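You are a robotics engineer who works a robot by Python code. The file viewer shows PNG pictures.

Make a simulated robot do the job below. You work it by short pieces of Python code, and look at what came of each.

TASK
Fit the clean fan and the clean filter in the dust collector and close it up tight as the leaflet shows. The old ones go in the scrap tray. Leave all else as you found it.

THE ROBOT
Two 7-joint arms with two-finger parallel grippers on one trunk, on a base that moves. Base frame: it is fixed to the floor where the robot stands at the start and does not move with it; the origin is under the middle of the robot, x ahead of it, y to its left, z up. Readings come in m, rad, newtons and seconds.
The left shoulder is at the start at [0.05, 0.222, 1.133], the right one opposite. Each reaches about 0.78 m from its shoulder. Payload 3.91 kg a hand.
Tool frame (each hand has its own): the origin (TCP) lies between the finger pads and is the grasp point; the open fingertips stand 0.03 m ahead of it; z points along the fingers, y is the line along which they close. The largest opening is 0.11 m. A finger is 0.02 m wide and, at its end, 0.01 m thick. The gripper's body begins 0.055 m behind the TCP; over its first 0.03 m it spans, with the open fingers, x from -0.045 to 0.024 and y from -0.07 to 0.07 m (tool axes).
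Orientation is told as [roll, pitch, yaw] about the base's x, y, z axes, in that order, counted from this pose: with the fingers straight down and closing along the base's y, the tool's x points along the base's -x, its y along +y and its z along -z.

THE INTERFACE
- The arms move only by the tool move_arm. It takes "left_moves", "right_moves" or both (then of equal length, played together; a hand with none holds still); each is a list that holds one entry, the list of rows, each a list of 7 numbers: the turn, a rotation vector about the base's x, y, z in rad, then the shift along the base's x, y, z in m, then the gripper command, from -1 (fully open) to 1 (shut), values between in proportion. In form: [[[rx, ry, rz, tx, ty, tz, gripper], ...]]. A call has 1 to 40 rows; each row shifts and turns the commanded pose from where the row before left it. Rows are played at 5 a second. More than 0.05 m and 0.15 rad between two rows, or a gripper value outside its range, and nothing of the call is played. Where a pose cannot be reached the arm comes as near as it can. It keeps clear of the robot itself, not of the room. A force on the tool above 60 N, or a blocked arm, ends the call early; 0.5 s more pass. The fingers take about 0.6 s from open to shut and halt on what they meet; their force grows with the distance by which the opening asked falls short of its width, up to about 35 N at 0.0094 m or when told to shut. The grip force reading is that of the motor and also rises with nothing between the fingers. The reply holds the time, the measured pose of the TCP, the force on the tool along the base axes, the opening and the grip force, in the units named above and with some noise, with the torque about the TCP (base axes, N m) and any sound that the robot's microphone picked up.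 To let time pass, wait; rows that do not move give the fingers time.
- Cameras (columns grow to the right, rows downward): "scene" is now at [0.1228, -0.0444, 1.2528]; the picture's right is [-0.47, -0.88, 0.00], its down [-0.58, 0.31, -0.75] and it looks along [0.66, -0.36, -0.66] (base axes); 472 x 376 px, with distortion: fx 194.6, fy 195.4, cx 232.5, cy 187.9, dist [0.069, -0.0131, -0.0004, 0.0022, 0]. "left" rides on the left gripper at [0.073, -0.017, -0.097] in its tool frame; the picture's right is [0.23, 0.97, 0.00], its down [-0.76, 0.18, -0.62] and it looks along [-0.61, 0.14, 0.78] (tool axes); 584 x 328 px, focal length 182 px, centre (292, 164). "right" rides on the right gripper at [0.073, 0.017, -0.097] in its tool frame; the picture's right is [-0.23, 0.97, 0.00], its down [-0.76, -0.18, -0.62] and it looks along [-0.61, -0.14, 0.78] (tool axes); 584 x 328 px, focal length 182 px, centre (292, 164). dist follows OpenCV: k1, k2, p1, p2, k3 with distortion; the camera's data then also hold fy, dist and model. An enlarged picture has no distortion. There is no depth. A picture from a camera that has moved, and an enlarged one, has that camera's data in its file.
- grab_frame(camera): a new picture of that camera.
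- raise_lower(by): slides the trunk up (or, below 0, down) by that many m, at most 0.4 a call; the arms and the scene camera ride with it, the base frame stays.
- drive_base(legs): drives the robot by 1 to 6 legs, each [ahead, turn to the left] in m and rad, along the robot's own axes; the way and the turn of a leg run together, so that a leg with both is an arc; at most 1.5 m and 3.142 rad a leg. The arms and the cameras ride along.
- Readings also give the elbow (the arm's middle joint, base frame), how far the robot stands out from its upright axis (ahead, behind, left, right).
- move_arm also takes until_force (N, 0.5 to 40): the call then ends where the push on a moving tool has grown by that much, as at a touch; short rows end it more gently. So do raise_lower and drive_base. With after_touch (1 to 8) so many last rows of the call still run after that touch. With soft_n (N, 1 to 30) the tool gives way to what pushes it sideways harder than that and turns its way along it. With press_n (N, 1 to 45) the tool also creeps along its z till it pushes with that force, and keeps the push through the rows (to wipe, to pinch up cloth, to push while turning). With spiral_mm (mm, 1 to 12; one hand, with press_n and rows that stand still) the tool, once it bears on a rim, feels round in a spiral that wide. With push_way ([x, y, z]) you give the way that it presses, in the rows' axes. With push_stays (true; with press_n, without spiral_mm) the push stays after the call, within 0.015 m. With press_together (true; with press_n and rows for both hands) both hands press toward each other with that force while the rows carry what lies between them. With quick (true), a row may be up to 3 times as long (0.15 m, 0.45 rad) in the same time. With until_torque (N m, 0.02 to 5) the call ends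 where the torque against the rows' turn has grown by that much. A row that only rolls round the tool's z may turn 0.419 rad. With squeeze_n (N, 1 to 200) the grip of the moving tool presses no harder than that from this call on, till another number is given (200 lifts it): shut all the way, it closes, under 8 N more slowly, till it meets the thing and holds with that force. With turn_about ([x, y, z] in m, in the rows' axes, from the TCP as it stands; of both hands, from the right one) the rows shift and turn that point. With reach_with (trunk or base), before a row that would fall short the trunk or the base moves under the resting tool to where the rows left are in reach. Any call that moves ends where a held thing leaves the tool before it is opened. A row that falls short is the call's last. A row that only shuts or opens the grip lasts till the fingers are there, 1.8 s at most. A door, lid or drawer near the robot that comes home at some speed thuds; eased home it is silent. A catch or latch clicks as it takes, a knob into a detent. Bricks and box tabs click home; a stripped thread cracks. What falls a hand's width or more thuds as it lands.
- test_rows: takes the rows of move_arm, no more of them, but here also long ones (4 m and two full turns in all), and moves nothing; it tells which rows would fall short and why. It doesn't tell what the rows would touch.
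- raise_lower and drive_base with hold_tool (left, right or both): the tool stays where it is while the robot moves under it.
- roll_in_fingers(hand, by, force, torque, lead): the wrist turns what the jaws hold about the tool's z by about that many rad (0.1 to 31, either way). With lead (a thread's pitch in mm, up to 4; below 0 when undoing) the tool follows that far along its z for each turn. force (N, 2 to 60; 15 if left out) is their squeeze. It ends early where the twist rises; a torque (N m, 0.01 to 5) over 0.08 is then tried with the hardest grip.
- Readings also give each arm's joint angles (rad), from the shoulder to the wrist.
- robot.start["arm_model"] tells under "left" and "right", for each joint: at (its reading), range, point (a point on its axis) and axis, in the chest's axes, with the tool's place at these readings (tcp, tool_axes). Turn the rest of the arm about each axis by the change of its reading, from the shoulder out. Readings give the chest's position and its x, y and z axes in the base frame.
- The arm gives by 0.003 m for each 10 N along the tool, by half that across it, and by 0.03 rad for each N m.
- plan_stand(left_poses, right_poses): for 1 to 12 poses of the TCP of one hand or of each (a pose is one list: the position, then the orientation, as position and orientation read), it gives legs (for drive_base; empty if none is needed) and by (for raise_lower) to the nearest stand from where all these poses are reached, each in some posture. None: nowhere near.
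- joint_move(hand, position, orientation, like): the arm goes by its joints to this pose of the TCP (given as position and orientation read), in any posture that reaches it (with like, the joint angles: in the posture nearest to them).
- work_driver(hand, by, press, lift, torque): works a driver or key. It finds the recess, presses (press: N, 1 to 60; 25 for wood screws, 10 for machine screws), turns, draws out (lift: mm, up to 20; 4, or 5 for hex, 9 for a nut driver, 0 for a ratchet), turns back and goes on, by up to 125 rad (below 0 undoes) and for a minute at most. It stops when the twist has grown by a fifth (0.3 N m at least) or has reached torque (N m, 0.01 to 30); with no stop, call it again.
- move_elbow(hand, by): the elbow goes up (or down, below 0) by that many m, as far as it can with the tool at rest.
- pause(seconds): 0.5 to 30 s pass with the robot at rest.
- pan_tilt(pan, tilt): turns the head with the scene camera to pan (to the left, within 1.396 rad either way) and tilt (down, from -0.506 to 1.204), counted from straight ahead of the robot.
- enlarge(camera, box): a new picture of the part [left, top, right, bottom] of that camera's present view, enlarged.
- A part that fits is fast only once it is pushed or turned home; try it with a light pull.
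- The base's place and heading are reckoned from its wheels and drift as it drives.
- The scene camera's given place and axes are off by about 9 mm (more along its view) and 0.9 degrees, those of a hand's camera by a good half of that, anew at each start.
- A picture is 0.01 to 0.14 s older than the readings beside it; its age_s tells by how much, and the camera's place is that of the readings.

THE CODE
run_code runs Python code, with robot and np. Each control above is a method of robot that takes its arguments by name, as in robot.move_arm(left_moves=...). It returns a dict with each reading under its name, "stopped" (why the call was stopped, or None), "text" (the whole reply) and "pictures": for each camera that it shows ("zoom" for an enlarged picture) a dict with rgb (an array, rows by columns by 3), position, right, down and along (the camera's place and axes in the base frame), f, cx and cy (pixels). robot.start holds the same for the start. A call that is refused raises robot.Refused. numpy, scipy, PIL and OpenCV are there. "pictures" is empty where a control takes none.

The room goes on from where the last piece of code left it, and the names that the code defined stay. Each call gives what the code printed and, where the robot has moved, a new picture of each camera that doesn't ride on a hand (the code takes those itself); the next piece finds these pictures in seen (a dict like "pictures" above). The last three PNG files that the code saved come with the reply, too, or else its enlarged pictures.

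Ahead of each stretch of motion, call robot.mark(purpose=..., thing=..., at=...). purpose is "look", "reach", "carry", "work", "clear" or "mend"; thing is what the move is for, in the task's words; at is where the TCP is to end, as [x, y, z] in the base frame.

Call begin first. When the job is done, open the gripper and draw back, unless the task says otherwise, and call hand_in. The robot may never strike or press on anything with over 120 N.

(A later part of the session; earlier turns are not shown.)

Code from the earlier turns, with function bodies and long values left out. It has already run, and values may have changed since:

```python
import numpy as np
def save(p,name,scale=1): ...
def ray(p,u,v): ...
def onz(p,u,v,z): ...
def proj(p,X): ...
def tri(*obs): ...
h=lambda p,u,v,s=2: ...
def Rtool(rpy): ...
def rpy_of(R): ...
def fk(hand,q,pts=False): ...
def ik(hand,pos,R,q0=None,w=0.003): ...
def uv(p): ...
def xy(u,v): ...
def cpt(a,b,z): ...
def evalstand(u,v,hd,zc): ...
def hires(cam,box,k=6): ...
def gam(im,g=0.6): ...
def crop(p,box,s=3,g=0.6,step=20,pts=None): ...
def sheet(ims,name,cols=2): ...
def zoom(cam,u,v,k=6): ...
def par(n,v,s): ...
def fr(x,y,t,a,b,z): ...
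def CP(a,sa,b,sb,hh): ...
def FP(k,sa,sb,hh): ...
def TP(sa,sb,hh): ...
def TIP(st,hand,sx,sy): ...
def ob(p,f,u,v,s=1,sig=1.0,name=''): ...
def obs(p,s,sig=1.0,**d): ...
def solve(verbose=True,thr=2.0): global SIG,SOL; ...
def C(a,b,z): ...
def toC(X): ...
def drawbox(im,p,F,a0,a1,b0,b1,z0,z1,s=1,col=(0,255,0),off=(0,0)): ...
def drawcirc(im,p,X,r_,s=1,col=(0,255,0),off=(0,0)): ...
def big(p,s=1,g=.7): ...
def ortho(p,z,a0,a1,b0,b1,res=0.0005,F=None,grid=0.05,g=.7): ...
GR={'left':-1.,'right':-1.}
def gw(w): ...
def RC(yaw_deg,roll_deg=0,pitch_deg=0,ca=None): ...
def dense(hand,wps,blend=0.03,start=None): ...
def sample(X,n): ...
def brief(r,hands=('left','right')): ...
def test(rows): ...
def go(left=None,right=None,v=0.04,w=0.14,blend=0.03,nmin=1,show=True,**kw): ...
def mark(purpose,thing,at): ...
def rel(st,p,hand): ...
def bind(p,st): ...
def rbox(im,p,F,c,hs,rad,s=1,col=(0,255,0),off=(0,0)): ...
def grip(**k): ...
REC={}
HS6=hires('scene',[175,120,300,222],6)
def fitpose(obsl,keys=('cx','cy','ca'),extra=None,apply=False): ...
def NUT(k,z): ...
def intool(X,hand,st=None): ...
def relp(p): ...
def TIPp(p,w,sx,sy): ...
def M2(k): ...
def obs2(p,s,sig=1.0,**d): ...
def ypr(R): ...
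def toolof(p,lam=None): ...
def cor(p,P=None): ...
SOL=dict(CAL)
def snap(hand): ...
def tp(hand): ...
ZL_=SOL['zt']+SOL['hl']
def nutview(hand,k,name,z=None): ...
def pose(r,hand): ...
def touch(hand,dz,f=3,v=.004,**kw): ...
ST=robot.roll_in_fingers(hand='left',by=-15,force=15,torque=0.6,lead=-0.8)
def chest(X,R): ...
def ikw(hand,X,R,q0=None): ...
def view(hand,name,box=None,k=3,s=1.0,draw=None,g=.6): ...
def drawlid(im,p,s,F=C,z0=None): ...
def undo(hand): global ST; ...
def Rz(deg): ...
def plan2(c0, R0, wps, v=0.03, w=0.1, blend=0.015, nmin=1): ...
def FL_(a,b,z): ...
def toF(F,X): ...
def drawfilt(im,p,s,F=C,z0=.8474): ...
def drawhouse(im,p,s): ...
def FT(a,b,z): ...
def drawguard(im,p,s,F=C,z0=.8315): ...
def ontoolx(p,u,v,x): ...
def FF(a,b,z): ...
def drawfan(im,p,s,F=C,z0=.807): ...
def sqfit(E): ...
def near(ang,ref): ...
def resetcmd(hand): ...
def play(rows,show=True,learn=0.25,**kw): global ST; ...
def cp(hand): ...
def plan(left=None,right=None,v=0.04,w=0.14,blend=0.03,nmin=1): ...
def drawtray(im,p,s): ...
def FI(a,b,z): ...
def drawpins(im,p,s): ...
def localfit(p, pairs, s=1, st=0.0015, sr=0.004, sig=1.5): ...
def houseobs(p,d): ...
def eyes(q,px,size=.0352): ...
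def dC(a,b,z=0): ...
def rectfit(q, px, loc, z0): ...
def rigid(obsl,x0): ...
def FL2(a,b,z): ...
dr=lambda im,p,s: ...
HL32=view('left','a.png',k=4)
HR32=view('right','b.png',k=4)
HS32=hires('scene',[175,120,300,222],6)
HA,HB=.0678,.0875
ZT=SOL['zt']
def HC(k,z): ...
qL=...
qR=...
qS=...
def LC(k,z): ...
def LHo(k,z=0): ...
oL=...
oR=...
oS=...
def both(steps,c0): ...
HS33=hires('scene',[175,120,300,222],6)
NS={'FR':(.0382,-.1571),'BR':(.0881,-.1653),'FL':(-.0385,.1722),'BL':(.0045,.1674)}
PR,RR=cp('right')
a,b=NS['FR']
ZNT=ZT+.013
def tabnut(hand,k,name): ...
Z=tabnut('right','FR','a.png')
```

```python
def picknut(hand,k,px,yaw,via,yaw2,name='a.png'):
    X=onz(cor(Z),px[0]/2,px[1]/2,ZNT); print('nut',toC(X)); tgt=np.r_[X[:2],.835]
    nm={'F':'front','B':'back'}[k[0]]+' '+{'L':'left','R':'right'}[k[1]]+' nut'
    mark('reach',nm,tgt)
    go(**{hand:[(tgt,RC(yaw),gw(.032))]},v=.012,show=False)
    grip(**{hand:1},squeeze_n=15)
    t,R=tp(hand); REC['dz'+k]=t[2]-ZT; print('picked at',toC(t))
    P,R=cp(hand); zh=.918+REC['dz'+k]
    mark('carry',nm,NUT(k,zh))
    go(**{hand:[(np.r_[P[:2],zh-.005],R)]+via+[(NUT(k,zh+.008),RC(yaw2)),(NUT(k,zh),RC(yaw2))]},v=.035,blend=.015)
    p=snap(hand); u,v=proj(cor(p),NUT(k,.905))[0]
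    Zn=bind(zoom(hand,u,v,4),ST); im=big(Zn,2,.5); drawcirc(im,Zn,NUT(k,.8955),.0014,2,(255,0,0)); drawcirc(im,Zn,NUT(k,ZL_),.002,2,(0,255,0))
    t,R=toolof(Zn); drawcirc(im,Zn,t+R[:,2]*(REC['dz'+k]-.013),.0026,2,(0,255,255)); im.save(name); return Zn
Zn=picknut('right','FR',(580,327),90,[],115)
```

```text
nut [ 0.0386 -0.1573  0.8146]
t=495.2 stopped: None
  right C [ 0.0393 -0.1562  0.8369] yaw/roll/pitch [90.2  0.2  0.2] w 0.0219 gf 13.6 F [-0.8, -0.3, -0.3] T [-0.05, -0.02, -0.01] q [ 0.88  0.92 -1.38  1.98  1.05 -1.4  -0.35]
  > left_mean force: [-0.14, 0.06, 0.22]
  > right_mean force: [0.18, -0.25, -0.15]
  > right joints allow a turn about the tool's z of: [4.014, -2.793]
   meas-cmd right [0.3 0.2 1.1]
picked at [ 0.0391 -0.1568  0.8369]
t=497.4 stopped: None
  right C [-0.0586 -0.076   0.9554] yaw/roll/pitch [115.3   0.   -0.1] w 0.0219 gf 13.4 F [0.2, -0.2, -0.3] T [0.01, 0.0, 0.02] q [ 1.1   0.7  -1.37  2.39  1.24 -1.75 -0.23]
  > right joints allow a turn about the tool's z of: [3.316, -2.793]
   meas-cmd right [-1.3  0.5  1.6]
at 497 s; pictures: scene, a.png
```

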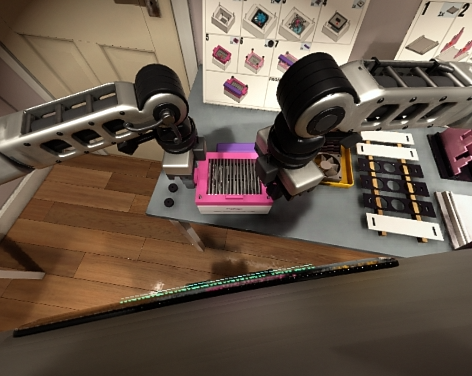

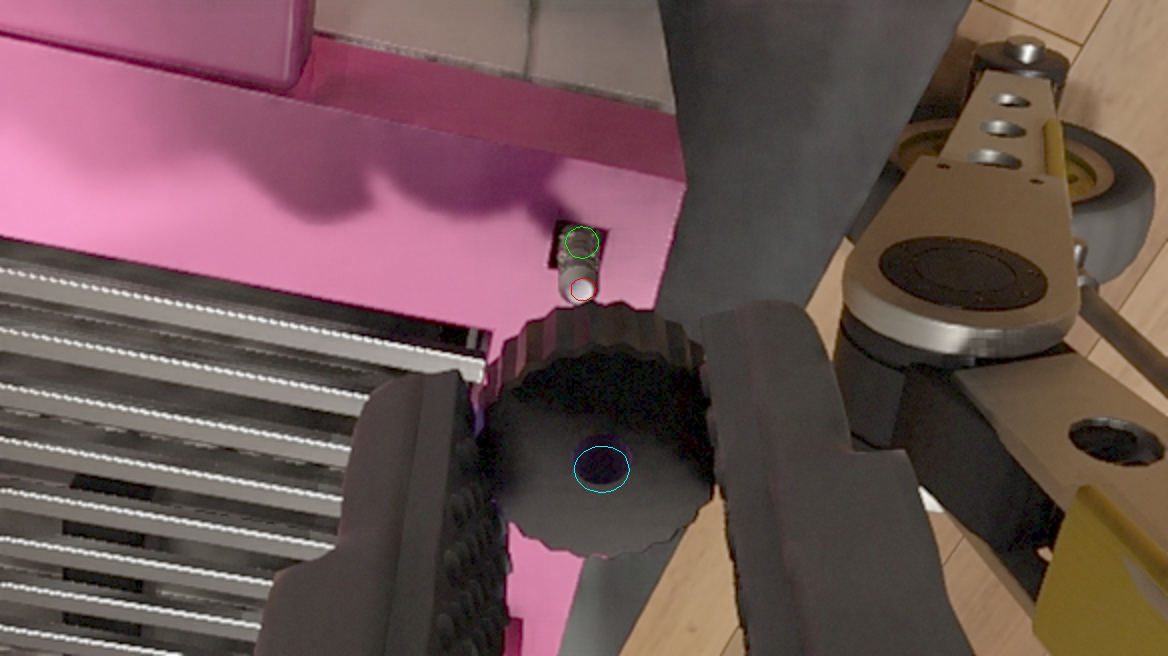

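```python
def seatnut(hand,k,stud,hole,name='a.png'):
    q=cor(Zn); t,R=toolof(Zn); dz=REC['dz'+k]
    S=onz(q,stud[0]/2,stud[1]/2,.8955); N=onz(q,hole[0]/2,hole[1]/2,t[2]-dz+.013); off=N-t; print('stud',toC(S),'nut',toC(N),'in tool',R.T@off)
    tgt=np.r_[S[:2]-off[:2],.8955+.004+dz]; REC['nt'+k]=tgt
    nm={'F':'front','B':'back'}[k[0]]+' '+{'L':'left','R':'right'}[k[1]]+' nut'
    mark('work',nm,np.r_[tgt[:2],ZL_+dz])
    go(**{hand:[(tgt,None)]},v=.01,show=False)
    e=tgt-tp(hand)[0]; print('err mm',(e*1000).round(1)); e=e*0.7
    n=7; rows=np.array([[0,0,0,0,0,-.0027,1]]*n); rows[0,3:5]=e[:2]; rows[0,5]=-.0015
    play({hand:rows},until_force=4)
    t=tp(hand)[0]; print('nut bottom over lid mm',round((t[2]-dz-ZL_)*1000,1),'xy err',((tgt-t)[:2]*1000).round(1))
    return nutview(hand,k,name)
Z=seatnut('right','FR',(580,291),(602,462))
```

```text
stud [-0.0567 -0.0769  0.8955] nut [-0.0584 -0.0774  0.9324] in tool [0.0008 0.0002 0.0223]
err mm [ 0.3  0.2 -0.3]
t=500.1 stopped: stopped in row 7 (right hand): the force on the tool changed by as much as was asked; the commanded pose now lies on the row's line, as far along as the tool got
  right C [-0.0579 -0.0767  0.9219] yaw/roll/pitch [115.1  -0.1  -0.2] w 0.0219 gf 13.8 F [0.1, -2.7, -0.6] T [-0.01, 0.03, 0.01] q [ 1.04  0.7  -1.44  2.35  1.13 -1.7  -0.26]
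  > right joints allow a turn about the tool's z of: [3.316, -2.793]
  > stopped in row 7 (right hand): the force on the tool changed by as much as was asked; the commanded pose now lies on the row's line, as far along as the tool got
   meas-cmd right [-1.4 -1.3  0. ]
nut bottom over lid mm 3.7 xy err [0.1 1.1]
at 500 s; pictures: scene, a.png
```

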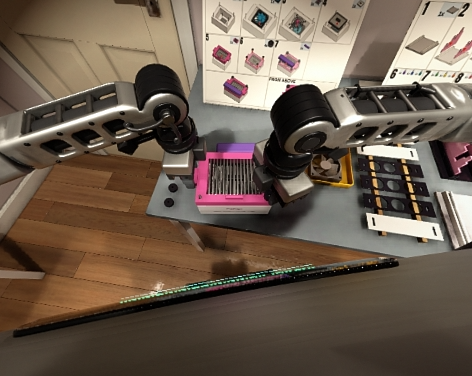

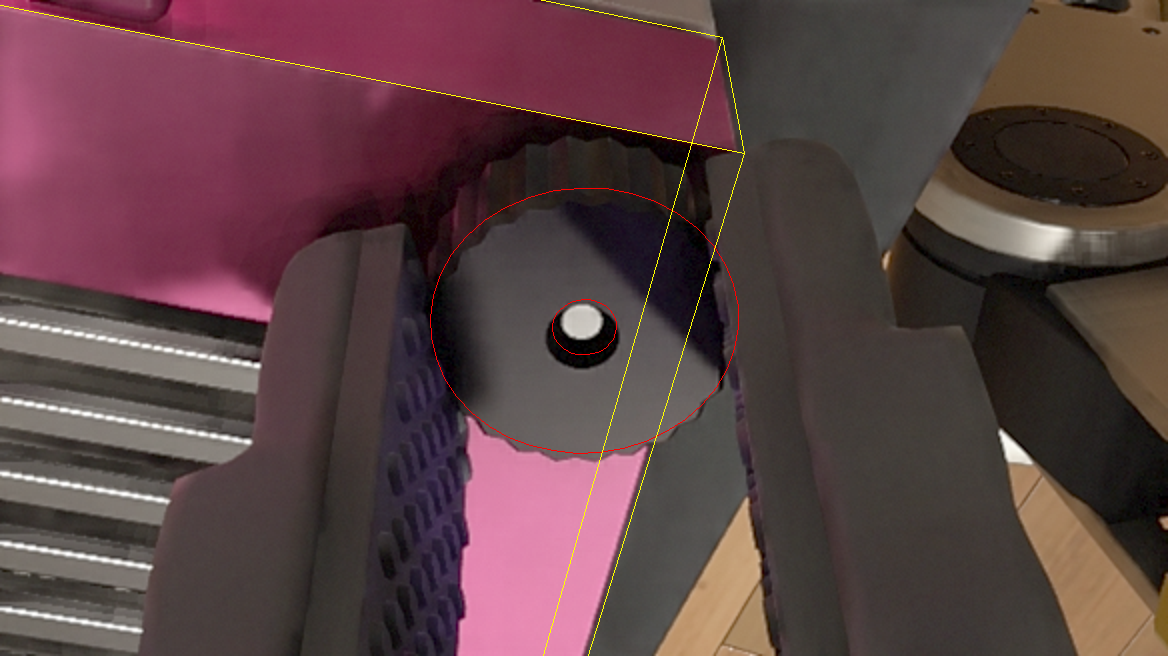

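```python
mark('work','front right nut',np.r_[REC['ntFR'][:2],.918])
def rollon(hand,by=31,torque=0.3):
    global ST
    ST=robot.roll_in_fingers(hand=hand,by=by,force=15,torque=torque,lead=0.7); brief(ST); resetcmd(hand); GR[hand]=gw(ST[hand+'_width'])
rollon('right')
Z=nutview('right','FR','a.png')
```

```text
t=579.2 stopped: the twist at the wrist rose to the torque asked for
  left C [0.0012 0.1033 0.9079] yaw/roll/pitch [-89.9   0.   -0.5] w 0.0435 gf 27.7 F [0.1, -0.4, 1.9] T [0.03, -0.07, -0.02] q [ 1.03  0.45 -1.35  1.94 -2.04  1.71  2.82]
  right C [-0.0565 -0.0759  0.9195] yaw/roll/pitch [51.8 -0.7 -0.3] w 0.0342 gf 0.0 F [0.3, -0.1, 0.1] T [0.01, 0.0, 0.02] q [ 0.83  0.66 -1.24  2.34  1.03 -1.85  0.76]
  > left_mean force: [-1.03, 0.51, 0.71]
  > right_mean force: [0.03, 0.02, 0.25]
  > fingers rolled: 19.74
  > strokes: 10
at 579 s; pictures: scene, a.png
```

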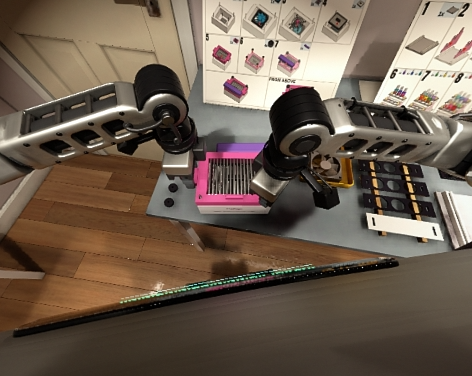

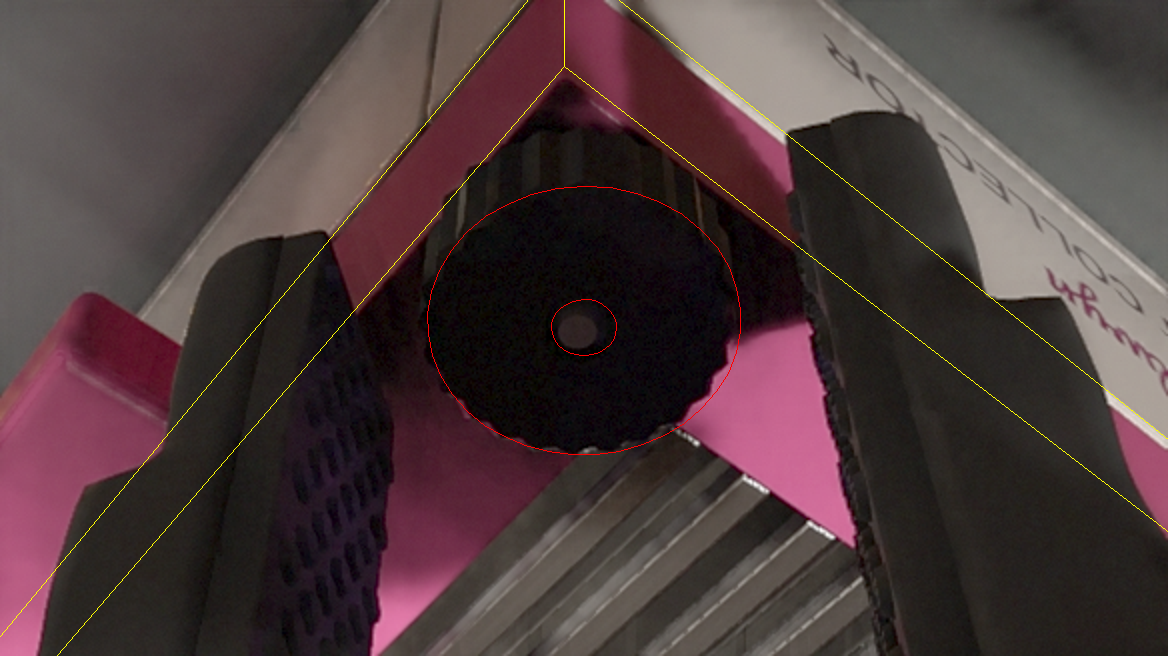

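```python
PR,RR=cp('right'); a,b=NS['BR']
mark('reach','back right nut',C(a,b,.858))
go(right=[(PR+[0,0,.03],RR),(C(a-.01,b,.935),RC(88),gw(.038)),(C(a,b,.89),RC(90),gw(.038)),(C(a,b,.858),RC(90))],v=.035,blend=.015)
Z=tabnut('right','BR','a.png')
HS34=hires('scene',[175,120,300,222],6); sheet([crop(HS6,(500,390,640,520),4,.45),crop(HS34,(500,390,640,520),4,.45)],'b.png')
```

```text
t=581.6 stopped: None
  right C [ 0.088  -0.1649  0.8587] yaw/roll/pitch [90.  -0.1  0.2] w 0.038 gf 0.1 F [0.4, 0.0, 0.2] T [0.04, -0.01, 0.04] q [ 0.97  0.89 -1.34  1.85  1.15 -1.44 -0.47]
  > right joints allow a turn about the tool's z of: [4.014, -2.618]
   meas-cmd right [-0.2 -0.3  0.2]
at 582 s; pictures: scene, a.png, b.png
```

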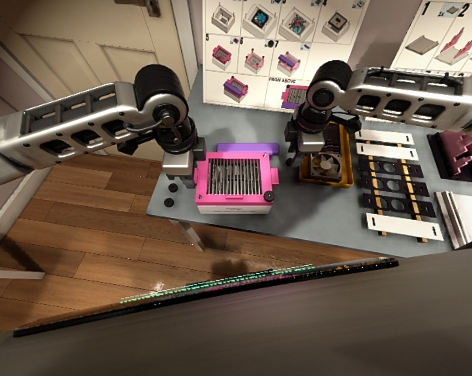

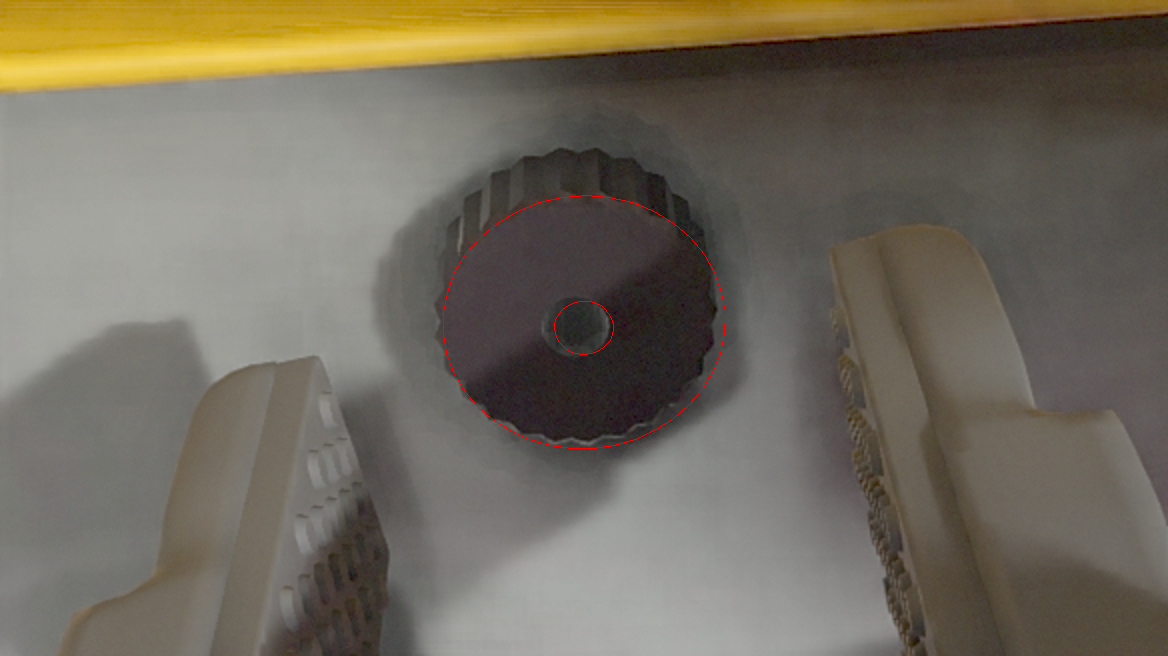

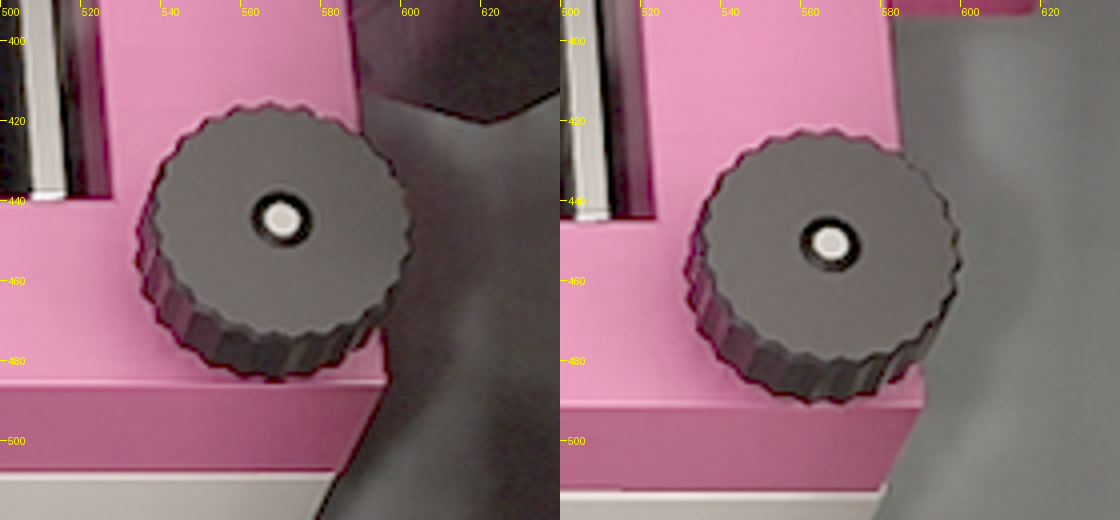

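```python
Zn=picknut('right','BR',(577,325),90,[],125)
```

```text
nut [ 0.0886 -0.1657  0.8146]
t=583.4 stopped: None
  right C [ 0.0895 -0.1646  0.8354] yaw/roll/pitch [90.3 -0.2  0.2] w 0.0218 gf 14.0 F [0.7, 0.3, 0.0] T [0.0, 0.01, 0.02] q [ 0.94  0.87 -1.36  1.8   1.12 -1.39 -0.5 ]
  > left_mean force: [-0.92, 0.28, 0.79]
  > right_mean force: [0.17, 0.1, -0.07]
  > right joints allow a turn about the tool's z of: [4.363, -2.618]
   meas-cmd right [ 0.3  1.  -0.2]
picked at [ 0.0897 -0.1657  0.835 ]
t=586.0 stopped: None
  right C [ 0.0568 -0.0763  0.9509] yaw/roll/pitch [125.    0.3   0. ] w 0.0218 gf 13.8 F [-0.5, -0.1, -1.0] T [-0.03, -0.01, 0.0] q [ 1.17  0.7  -1.32  1.99  1.28 -1.67 -0.78]
  > right joints allow a turn about the tool's z of: [3.84, -2.269]
   meas-cmd right [-0.1 -0.2 -0.7]
at 586 s; pictures: scene, a.png
```

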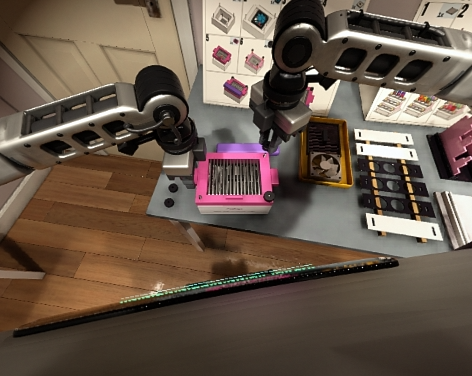

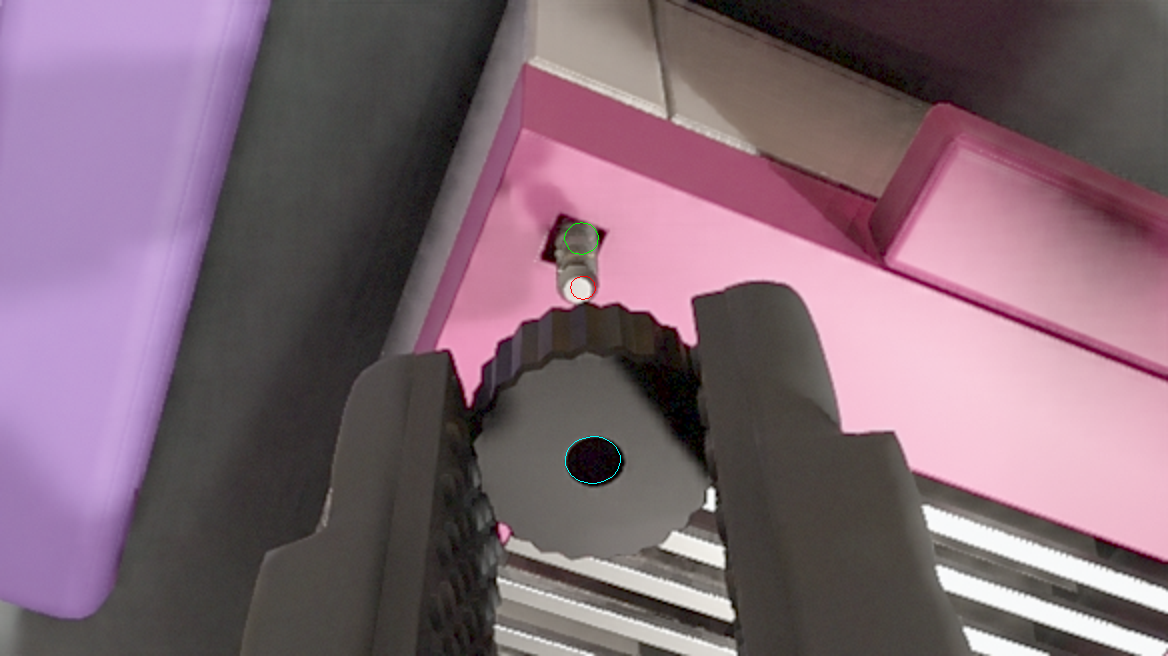

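```python
Z=seatnut('right','BR',(578,289),(595,461))
```

```text
stud [ 0.0575 -0.0768  0.8955] nut [ 0.0564 -0.0771  0.9306] in tool [-0.0001  0.0002  0.0204]
err mm [ 0.2 -1.3  1.2]
t=588.8 stopped: stopped in row 7 (right hand): the force on the tool changed by as much as was asked; the commanded pose now lies on the row's line, as far along as the tool got
  right C [ 0.0581 -0.0769  0.92  ] yaw/roll/pitch [124.8  -0.1   0.1] w 0.0218 gf 14.3 F [-0.5, -2.6, 1.3] T [-0.03, 0.02, -0.04] q [ 1.12  0.69 -1.36  1.96  1.22 -1.62 -0.8 ]
  > right joints allow a turn about the tool's z of: [4.014, -2.269]
  > stopped in row 7 (right hand): the force on the tool changed by as much as was asked; the commanded pose now lies on the row's line, as far along as the tool got
   meas-cmd right [-0.2 -0.1  0. ]
nut bottom over lid mm 3.8 xy err [-0.2  0.9]
at 589 s; pictures: scene, a.png
```

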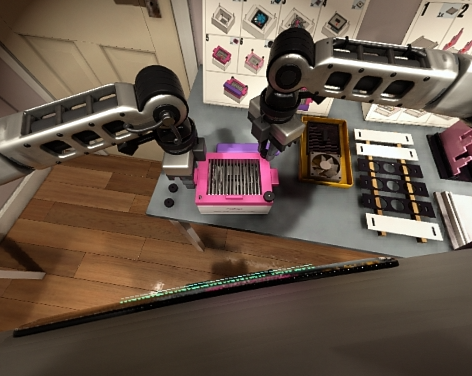

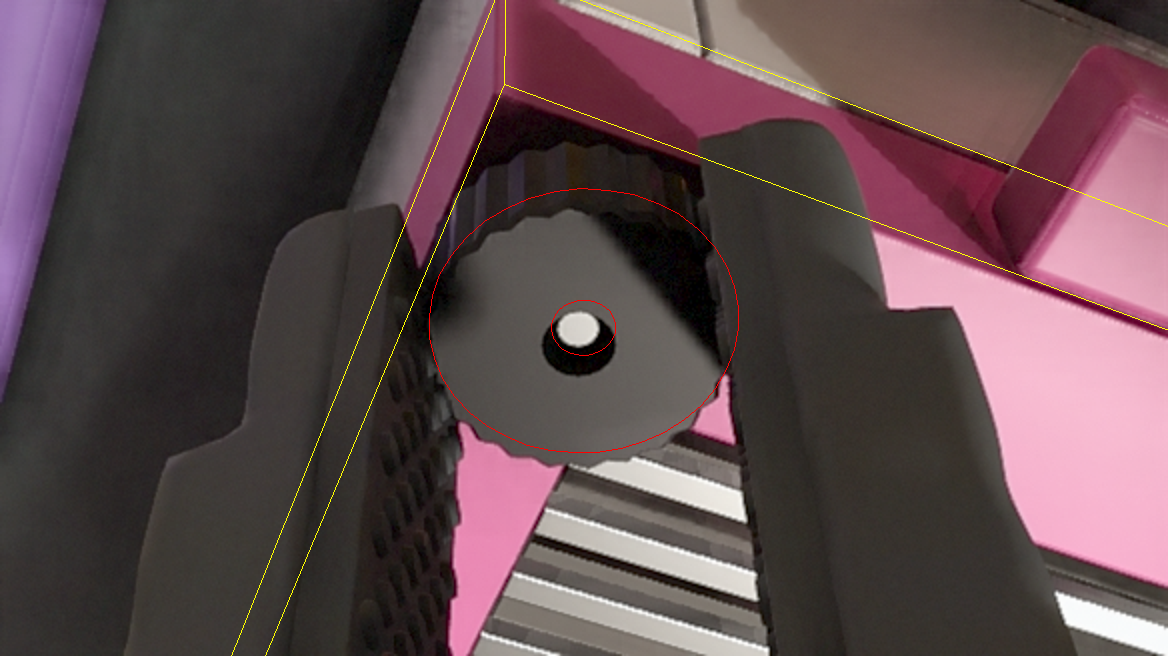

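```python
mark('work','back right nut',np.r_[REC['ntBR'][:2],.917])
rollon('right')
Z=nutview('right','BR','a.png')
```

```text
t=665.2 stopped: it turns too hard, or the strokes slip, at about 0.28 N m
  left C [0.0014 0.1033 0.9076] yaw/roll/pitch [-89.7  -0.2  -0.1] w 0.0435 gf 27.4 F [0.7, -0.4, -0.4] T [0.01, 0.04, 0.02] q [ 1.03  0.45 -1.35  1.94 -2.04  1.7   2.81]
  right C [ 0.0582 -0.0757  0.9172] yaw/roll/pitch [46.9 -0.3 -0.4] w 0.0345 gf 0.0 F [0.4, 0.3, 0.4] T [-0.01, 0.02, -0.02] q [ 0.88  0.62 -1.09  1.96  1.06 -1.8   0.48]
  > left_mean force: [0.34, -0.63, -0.75]
  > right_mean force: [0.05, -0.02, 0.09]
  > fingers rolled: 19.879
  > strokes: 10
at 665 s; pictures: scene, a.png
```

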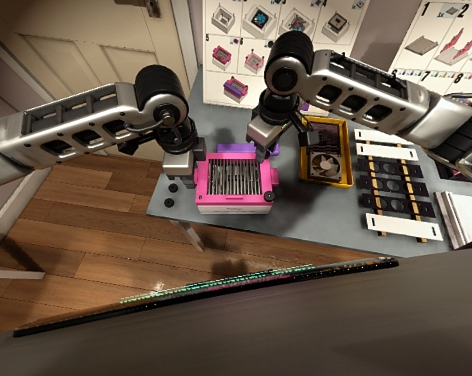

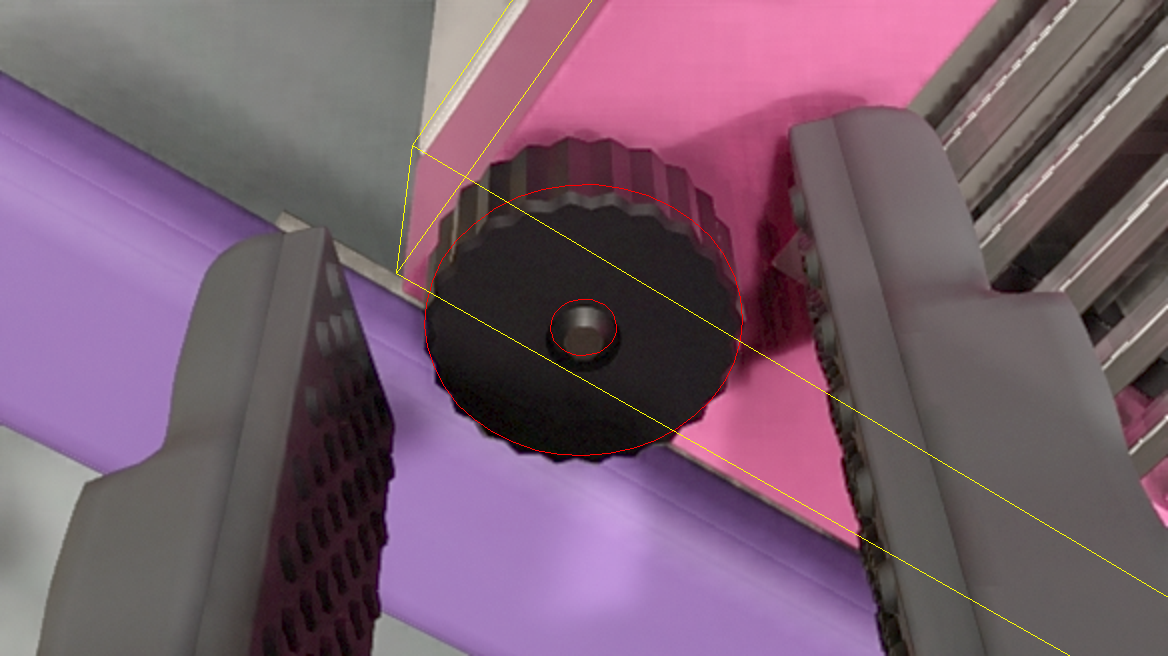

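```python
Rr_ear=RC(90,30); Pr_ear=C(0,-.0998,.8678)-0.03*Rr_ear[:,2]
PR,RR=cp('right')
mark('reach','right ear of the lid, to steady the dust collector',Pr_ear)
go(right=[(PR+[0,0,.028],RR),(C(.02,-.125,.945),RC(80,20),gw(.052)),(Pr_ear-.04*Rr_ear[:,2],Rr_ear,gw(.057)),(Pr_ear-.025*Rr_ear[:,2],Rr_ear)],v=.03,blend=.012)
HR35=view('right','a.png',k=4,draw=drawlid)
```

```text
t=667.5 stopped: None
  right C [-0.0027 -0.1292  0.9136] yaw/roll/pitch [90.1 30.  -0.2] w 0.0592 gf 0.1 F [0.2, 0.1, 0.5] T [-0.03, -0.03, -0.04] q [ 0.57  1.19 -0.97  2.25  1.34 -1.03 -0.52]
  > right joints allow a turn about the tool's z of: [3.491, -2.443]
   meas-cmd right [-2.5 -1.6 -1.3]
at 668 s; pictures: scene, a.png
```

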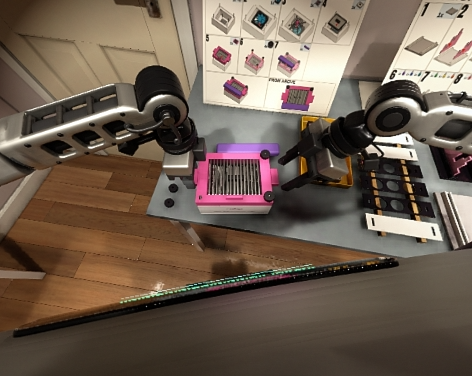

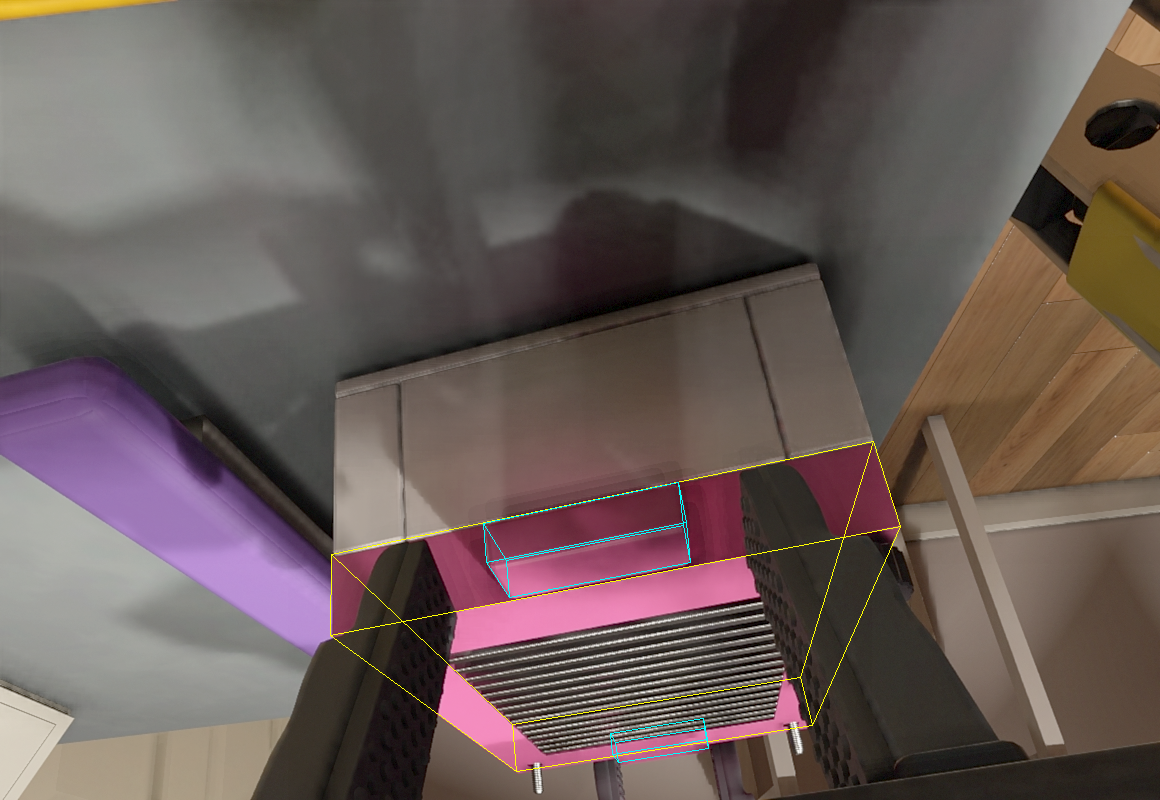

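```python
go(right=[(Pr_ear,Rr_ear,gw(.056))],v=.012,show=False)
grip(right=1,squeeze_n=30)
grip(left=gw(.055),show=False)
PL,RL=cp('left'); a,b=NS['FL']
mark('reach','front left nut',C(a,b,.858))
go(left=[(PL+[0,0,.03],RL),(C(a+.005,b-.005,.93),RC(220),gw(.04)),(C(a,b,.895),RC(205),gw(.038)),(C(a,b,.858),RC(205))],v=.03,blend=.012)
Z=tabnut('left','FL','a.png')
```

```text
t=669.8 stopped: None
  right C [ 0.0007 -0.1132  0.8937] yaw/roll/pitch [90.1 30.1 -0.2] w 0.0434 gf 27.8 F [3.4, 0.3, 0.5] T [-0.03, 0.01, -0.01] q [ 0.55  1.12 -1.    2.21  1.26 -1.02 -0.5 ]
  > left_mean force: [0.08, -0.59, -0.94]
  > right_mean force: [1.06, -0.47, -0.28]
  > right joints allow a turn about the tool's z of: [4.014, -2.443]
   meas-cmd right [2.2 1.3 0.2]
t=673.4 stopped: None
  left C [-0.0368  0.1742  0.857 ] yaw/roll/pitch [-155.1   -0.2   -0. ] w 0.0382 gf 0.1 F [0.4, 0.4, 0.0] T [0.01, 0.0, -0.01] q [ 0.99  0.73 -1.5   2.06 -2.1   1.49  1.61]
  > left joints allow a turn about the tool's z of: [4.887, -1.92]
   meas-cmd left [ 0.7  1.  -0.8]
at 673 s; pictures: scene, a.png
```

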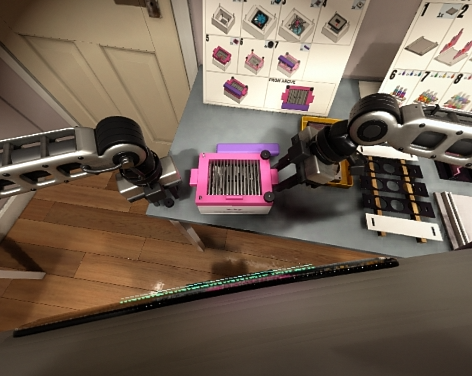

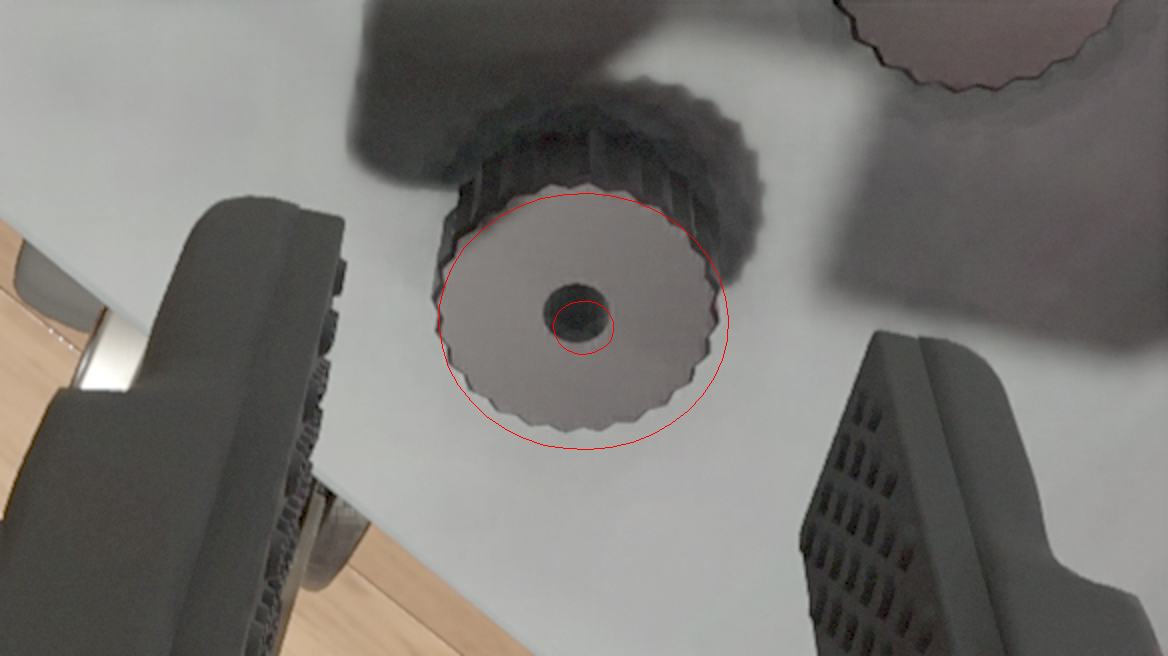

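```python
Zn=picknut('left','FL',(577,313),205,[],200)
```

```text
nut [-0.0377  0.1735  0.8146]
t=675.2 stopped: None
  left C [-0.0369  0.1756  0.836 ] yaw/roll/pitch [-155.2   -0.3    0. ] w 0.0217 gf 13.2 F [0.5, -0.1, 0.4] T [-0.01, 0.03, 0.03] q [ 0.95  0.72 -1.52  2.02 -2.14  1.45  1.6 ]
  > left_mean force: [-0.14, -0.18, 0.14]
  > right_mean force: [2.88, -0.19, 0.0]
  > left joints allow a turn about the tool's z of: [4.887, -2.094]
   meas-cmd left [0.5 0.9 0.4]
picked at [-0.037   0.1747  0.8357]
t=677.3 stopped: None
  left C [-0.0566  0.0769  0.955 ] yaw/roll/pitch [-160.    -0.1   -0.1] w 0.0217 gf 13.1 F [0.2, -0.3, 0.1] T [-0.02, 0.02, -0.01] q [ 1.18  0.41 -1.44  2.15 -1.89  1.74  1.88]
  > left joints allow a turn about the tool's z of: [4.887, -1.222]
   meas-cmd left [ 0.1 -0.9  1.9]
at 677 s; pictures: scene, a.png
```

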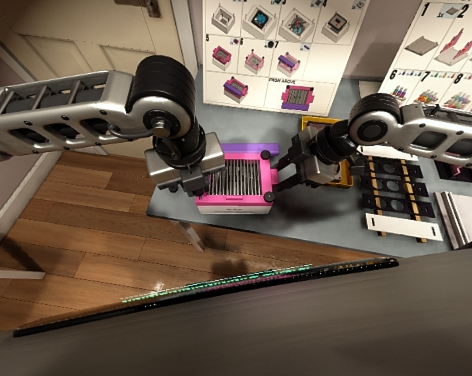

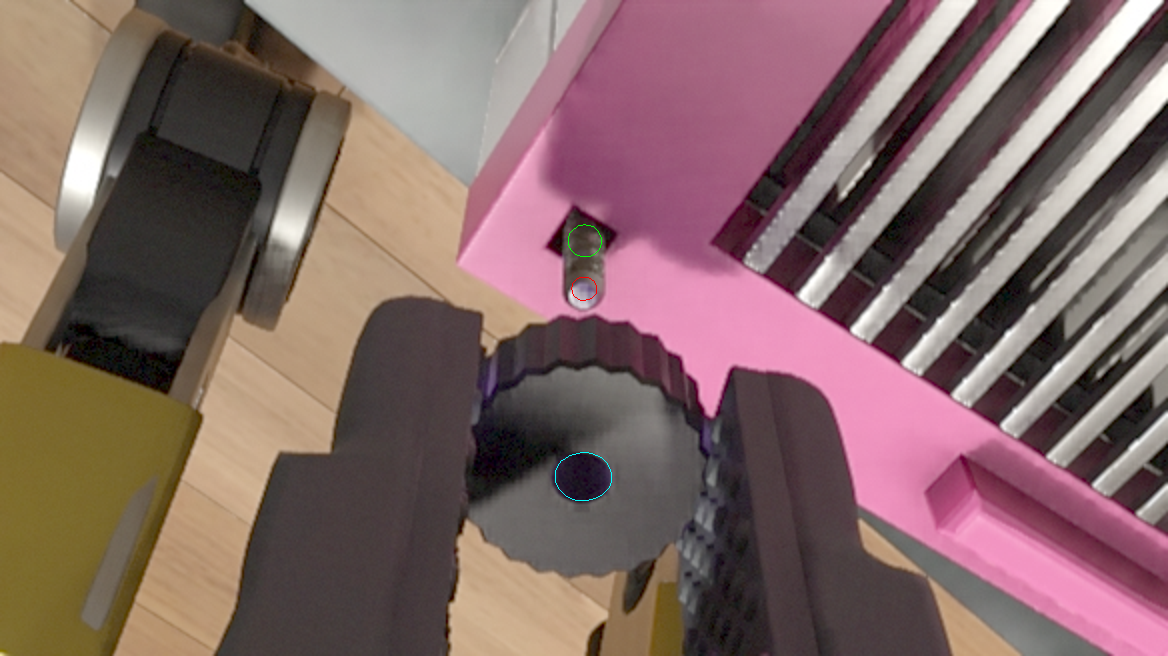

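```python
Z=seatnut('left','FL',(584,294),(583,477))
```

```text
stud [-0.0576  0.0768  0.8955] nut [-0.0575  0.0767  0.9331] in tool [-0.     -0.      0.0211]
err mm [ 0.   0.9 -0.6]
t=679.2 stopped: stopped in row 4 (left hand): the force on the tool changed by as much as was asked; the commanded pose now lies on the row's line, as far along as the tool got
  left C [-0.056   0.0778  0.9301] yaw/roll/pitch [-159.8    0.1   -0.3] w 0.0217 gf 13.4 F [2.3, 0.1, -1.5] T [-0.01, -0.12, 0.0] q [ 1.14  0.42 -1.48  2.13 -1.96  1.7   1.86]
  > left joints allow a turn about the tool's z of: [4.887, -1.222]
  > stopped in row 4 (left hand): the force on the tool changed by as much as was asked; the commanded pose now lies on the row's line, as far along as the tool got
   meas-cmd left [0.7 0.1 0. ]
nut bottom over lid mm 13.6 xy err [-0.8 -0.3]
at 679 s; pictures: scene, a.png
```

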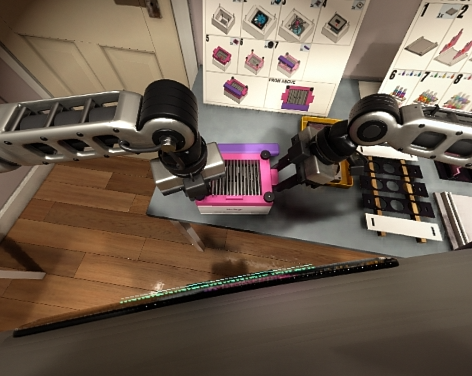

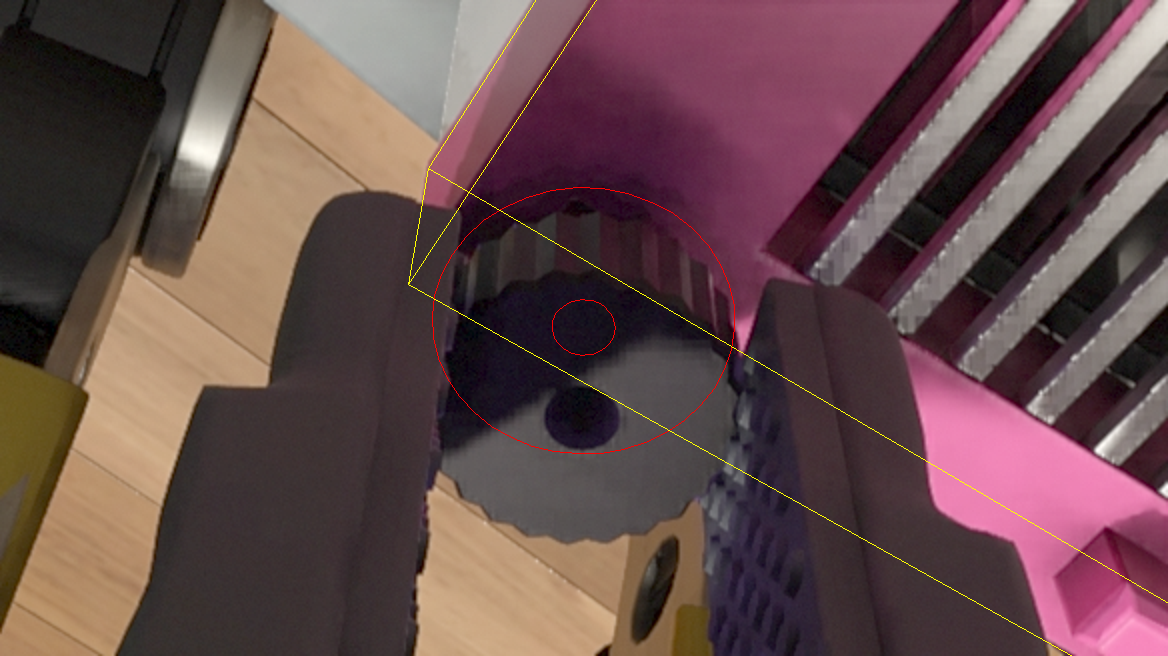

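```python
mark('work','front left nut',np.r_[REC['ntFL'][:2],.92])
play({'left':np.array([[0,0,0,.0006,0,-.001,1]]+[[0,0,0,0,0,-.0025,1]]*5)},until_force=4.5)
t=tp('left')[0]; print('nut bottom over lid mm',round((t[2]-REC['dzFL']-ZL_)*1000,1))
Z=nutview('left','FL','a.png')
```

```text
t=681.0 stopped: stopped in row 6 (left hand): the force on the tool changed by as much as was asked; the commanded pose now lies on the row's line, as far along as the tool got
  left C [-0.0559  0.0784  0.9208] yaw/roll/pitch [-160.    -0.    -0.3] w 0.0217 gf 13.5 F [0.3, -1.0, 1.6] T [-0.01, -0.04, 0.0] q [ 1.12  0.43 -1.5   2.12 -1.98  1.68  1.85]
  > left joints allow a turn about the tool's z of: [4.887, -1.222]
  > stopped in row 6 (left hand): the force on the tool changed by as much as was asked; the commanded pose now lies on the row's line, as far along as the tool got
   meas-cmd left [0.3 0.6 0. ]
nut bottom over lid mm 4.4
at 681 s; pictures: scene, a.png
```

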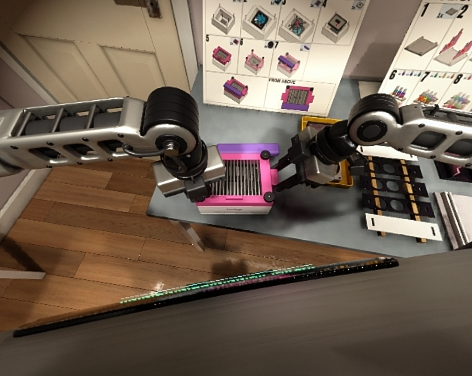

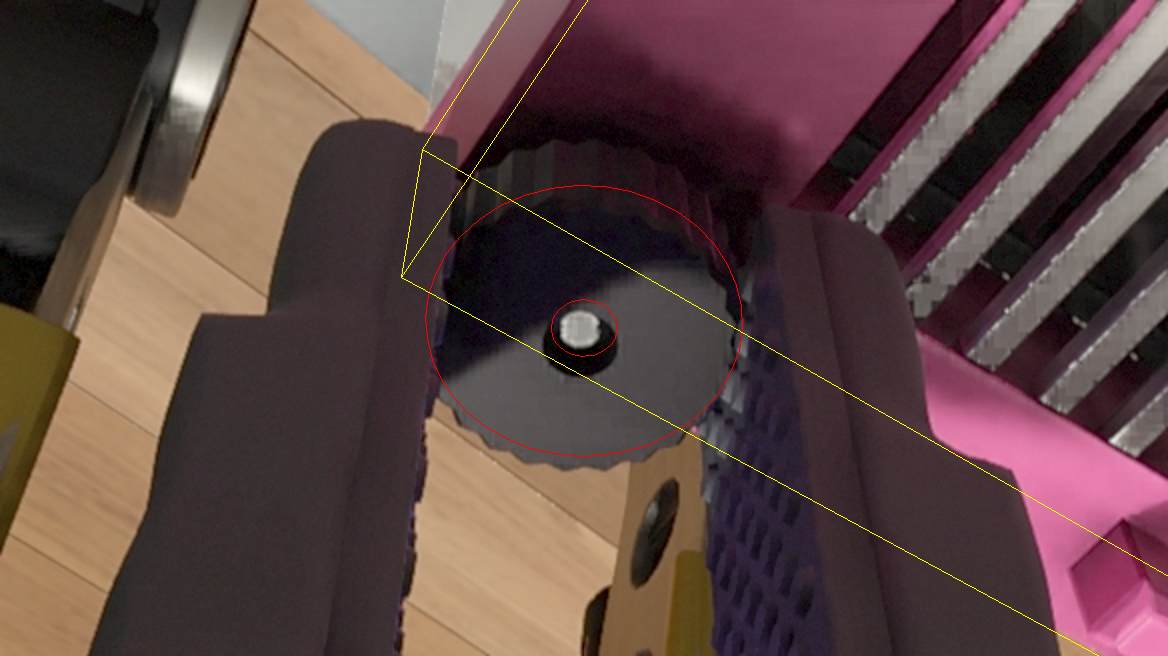

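```python
mark('work','front left nut',np.r_[REC['ntFL'][:2],.918])
rollon('left')
Z=nutview('left','FL','a.png')
```

```text
t=751.9 stopped: the twist at the wrist rose to the torque asked for
  left C [-0.0571  0.0775  0.919 ] yaw/roll/pitch [-24.3  -0.7   0.1] w 0.0343 gf 0.0 F [0.1, -1.4, 0.0] T [-0.01, 0.02, -0.01] q [ 1.38  0.42 -1.75  2.12 -1.86  1.44 -1.99]
  right C [ 0.0005 -0.1132  0.8936] yaw/roll/pitch [90.  30.  -0.1] w 0.0434 gf 27.4 F [-0.3, 1.1, 0.3] T [-0.01, 0.03, -0.02] q [ 0.55  1.12 -1.    2.21  1.26 -1.02 -0.5 ]
  > left_mean force: [-0.02, -0.03, 0.06]
  > right_mean force: [-0.12, 0.05, 0.04]
  > fingers rolled: 19.565
  > strokes: 9
at 752 s; pictures: scene, a.png
```

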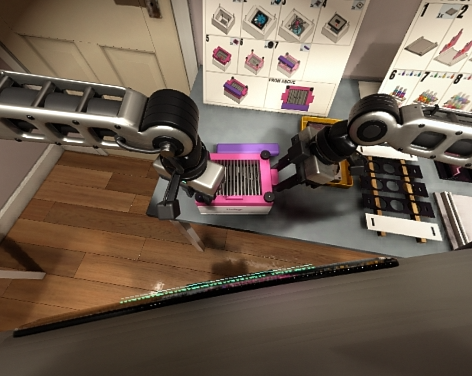

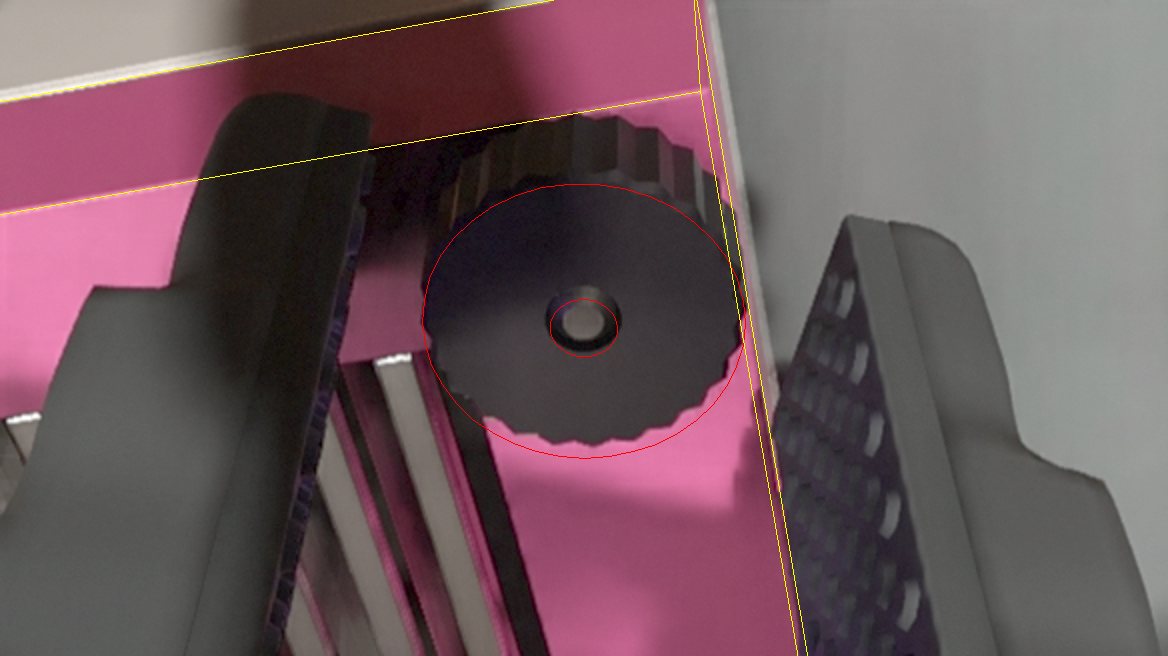

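```python
PL,RL=cp('left'); a,b=NS['BL']
mark('reach','back left nut',C(a,b,.858))
go(left=[(PL+[0,0,.028],RL),(C(a-.005,b-.01,.935),RC(65),gw(.038)),(C(a,b,.89),RC(90),gw(.038)),(C(a,b,.858),RC(90))],v=.035,blend=.015)
Z=tabnut('left','BL','a.png')
```

```text
t=756.0 stopped: None
  left C [0.0054 0.1671 0.8579] yaw/roll/pitch [90.   0.2  0.2] w 0.0376 gf 0.0 F [0.5, 0.2, -0.6] T [0.04, -0.01, 0.03] q [ 1.16  0.64 -1.63  1.9  -1.98  1.4  -0.43]
  > left joints allow a turn about the tool's z of: [2.618, -4.014]
   meas-cmd left [ 0.4 -0.4 -0.3]
at 756 s; pictures: scene, a.png
```

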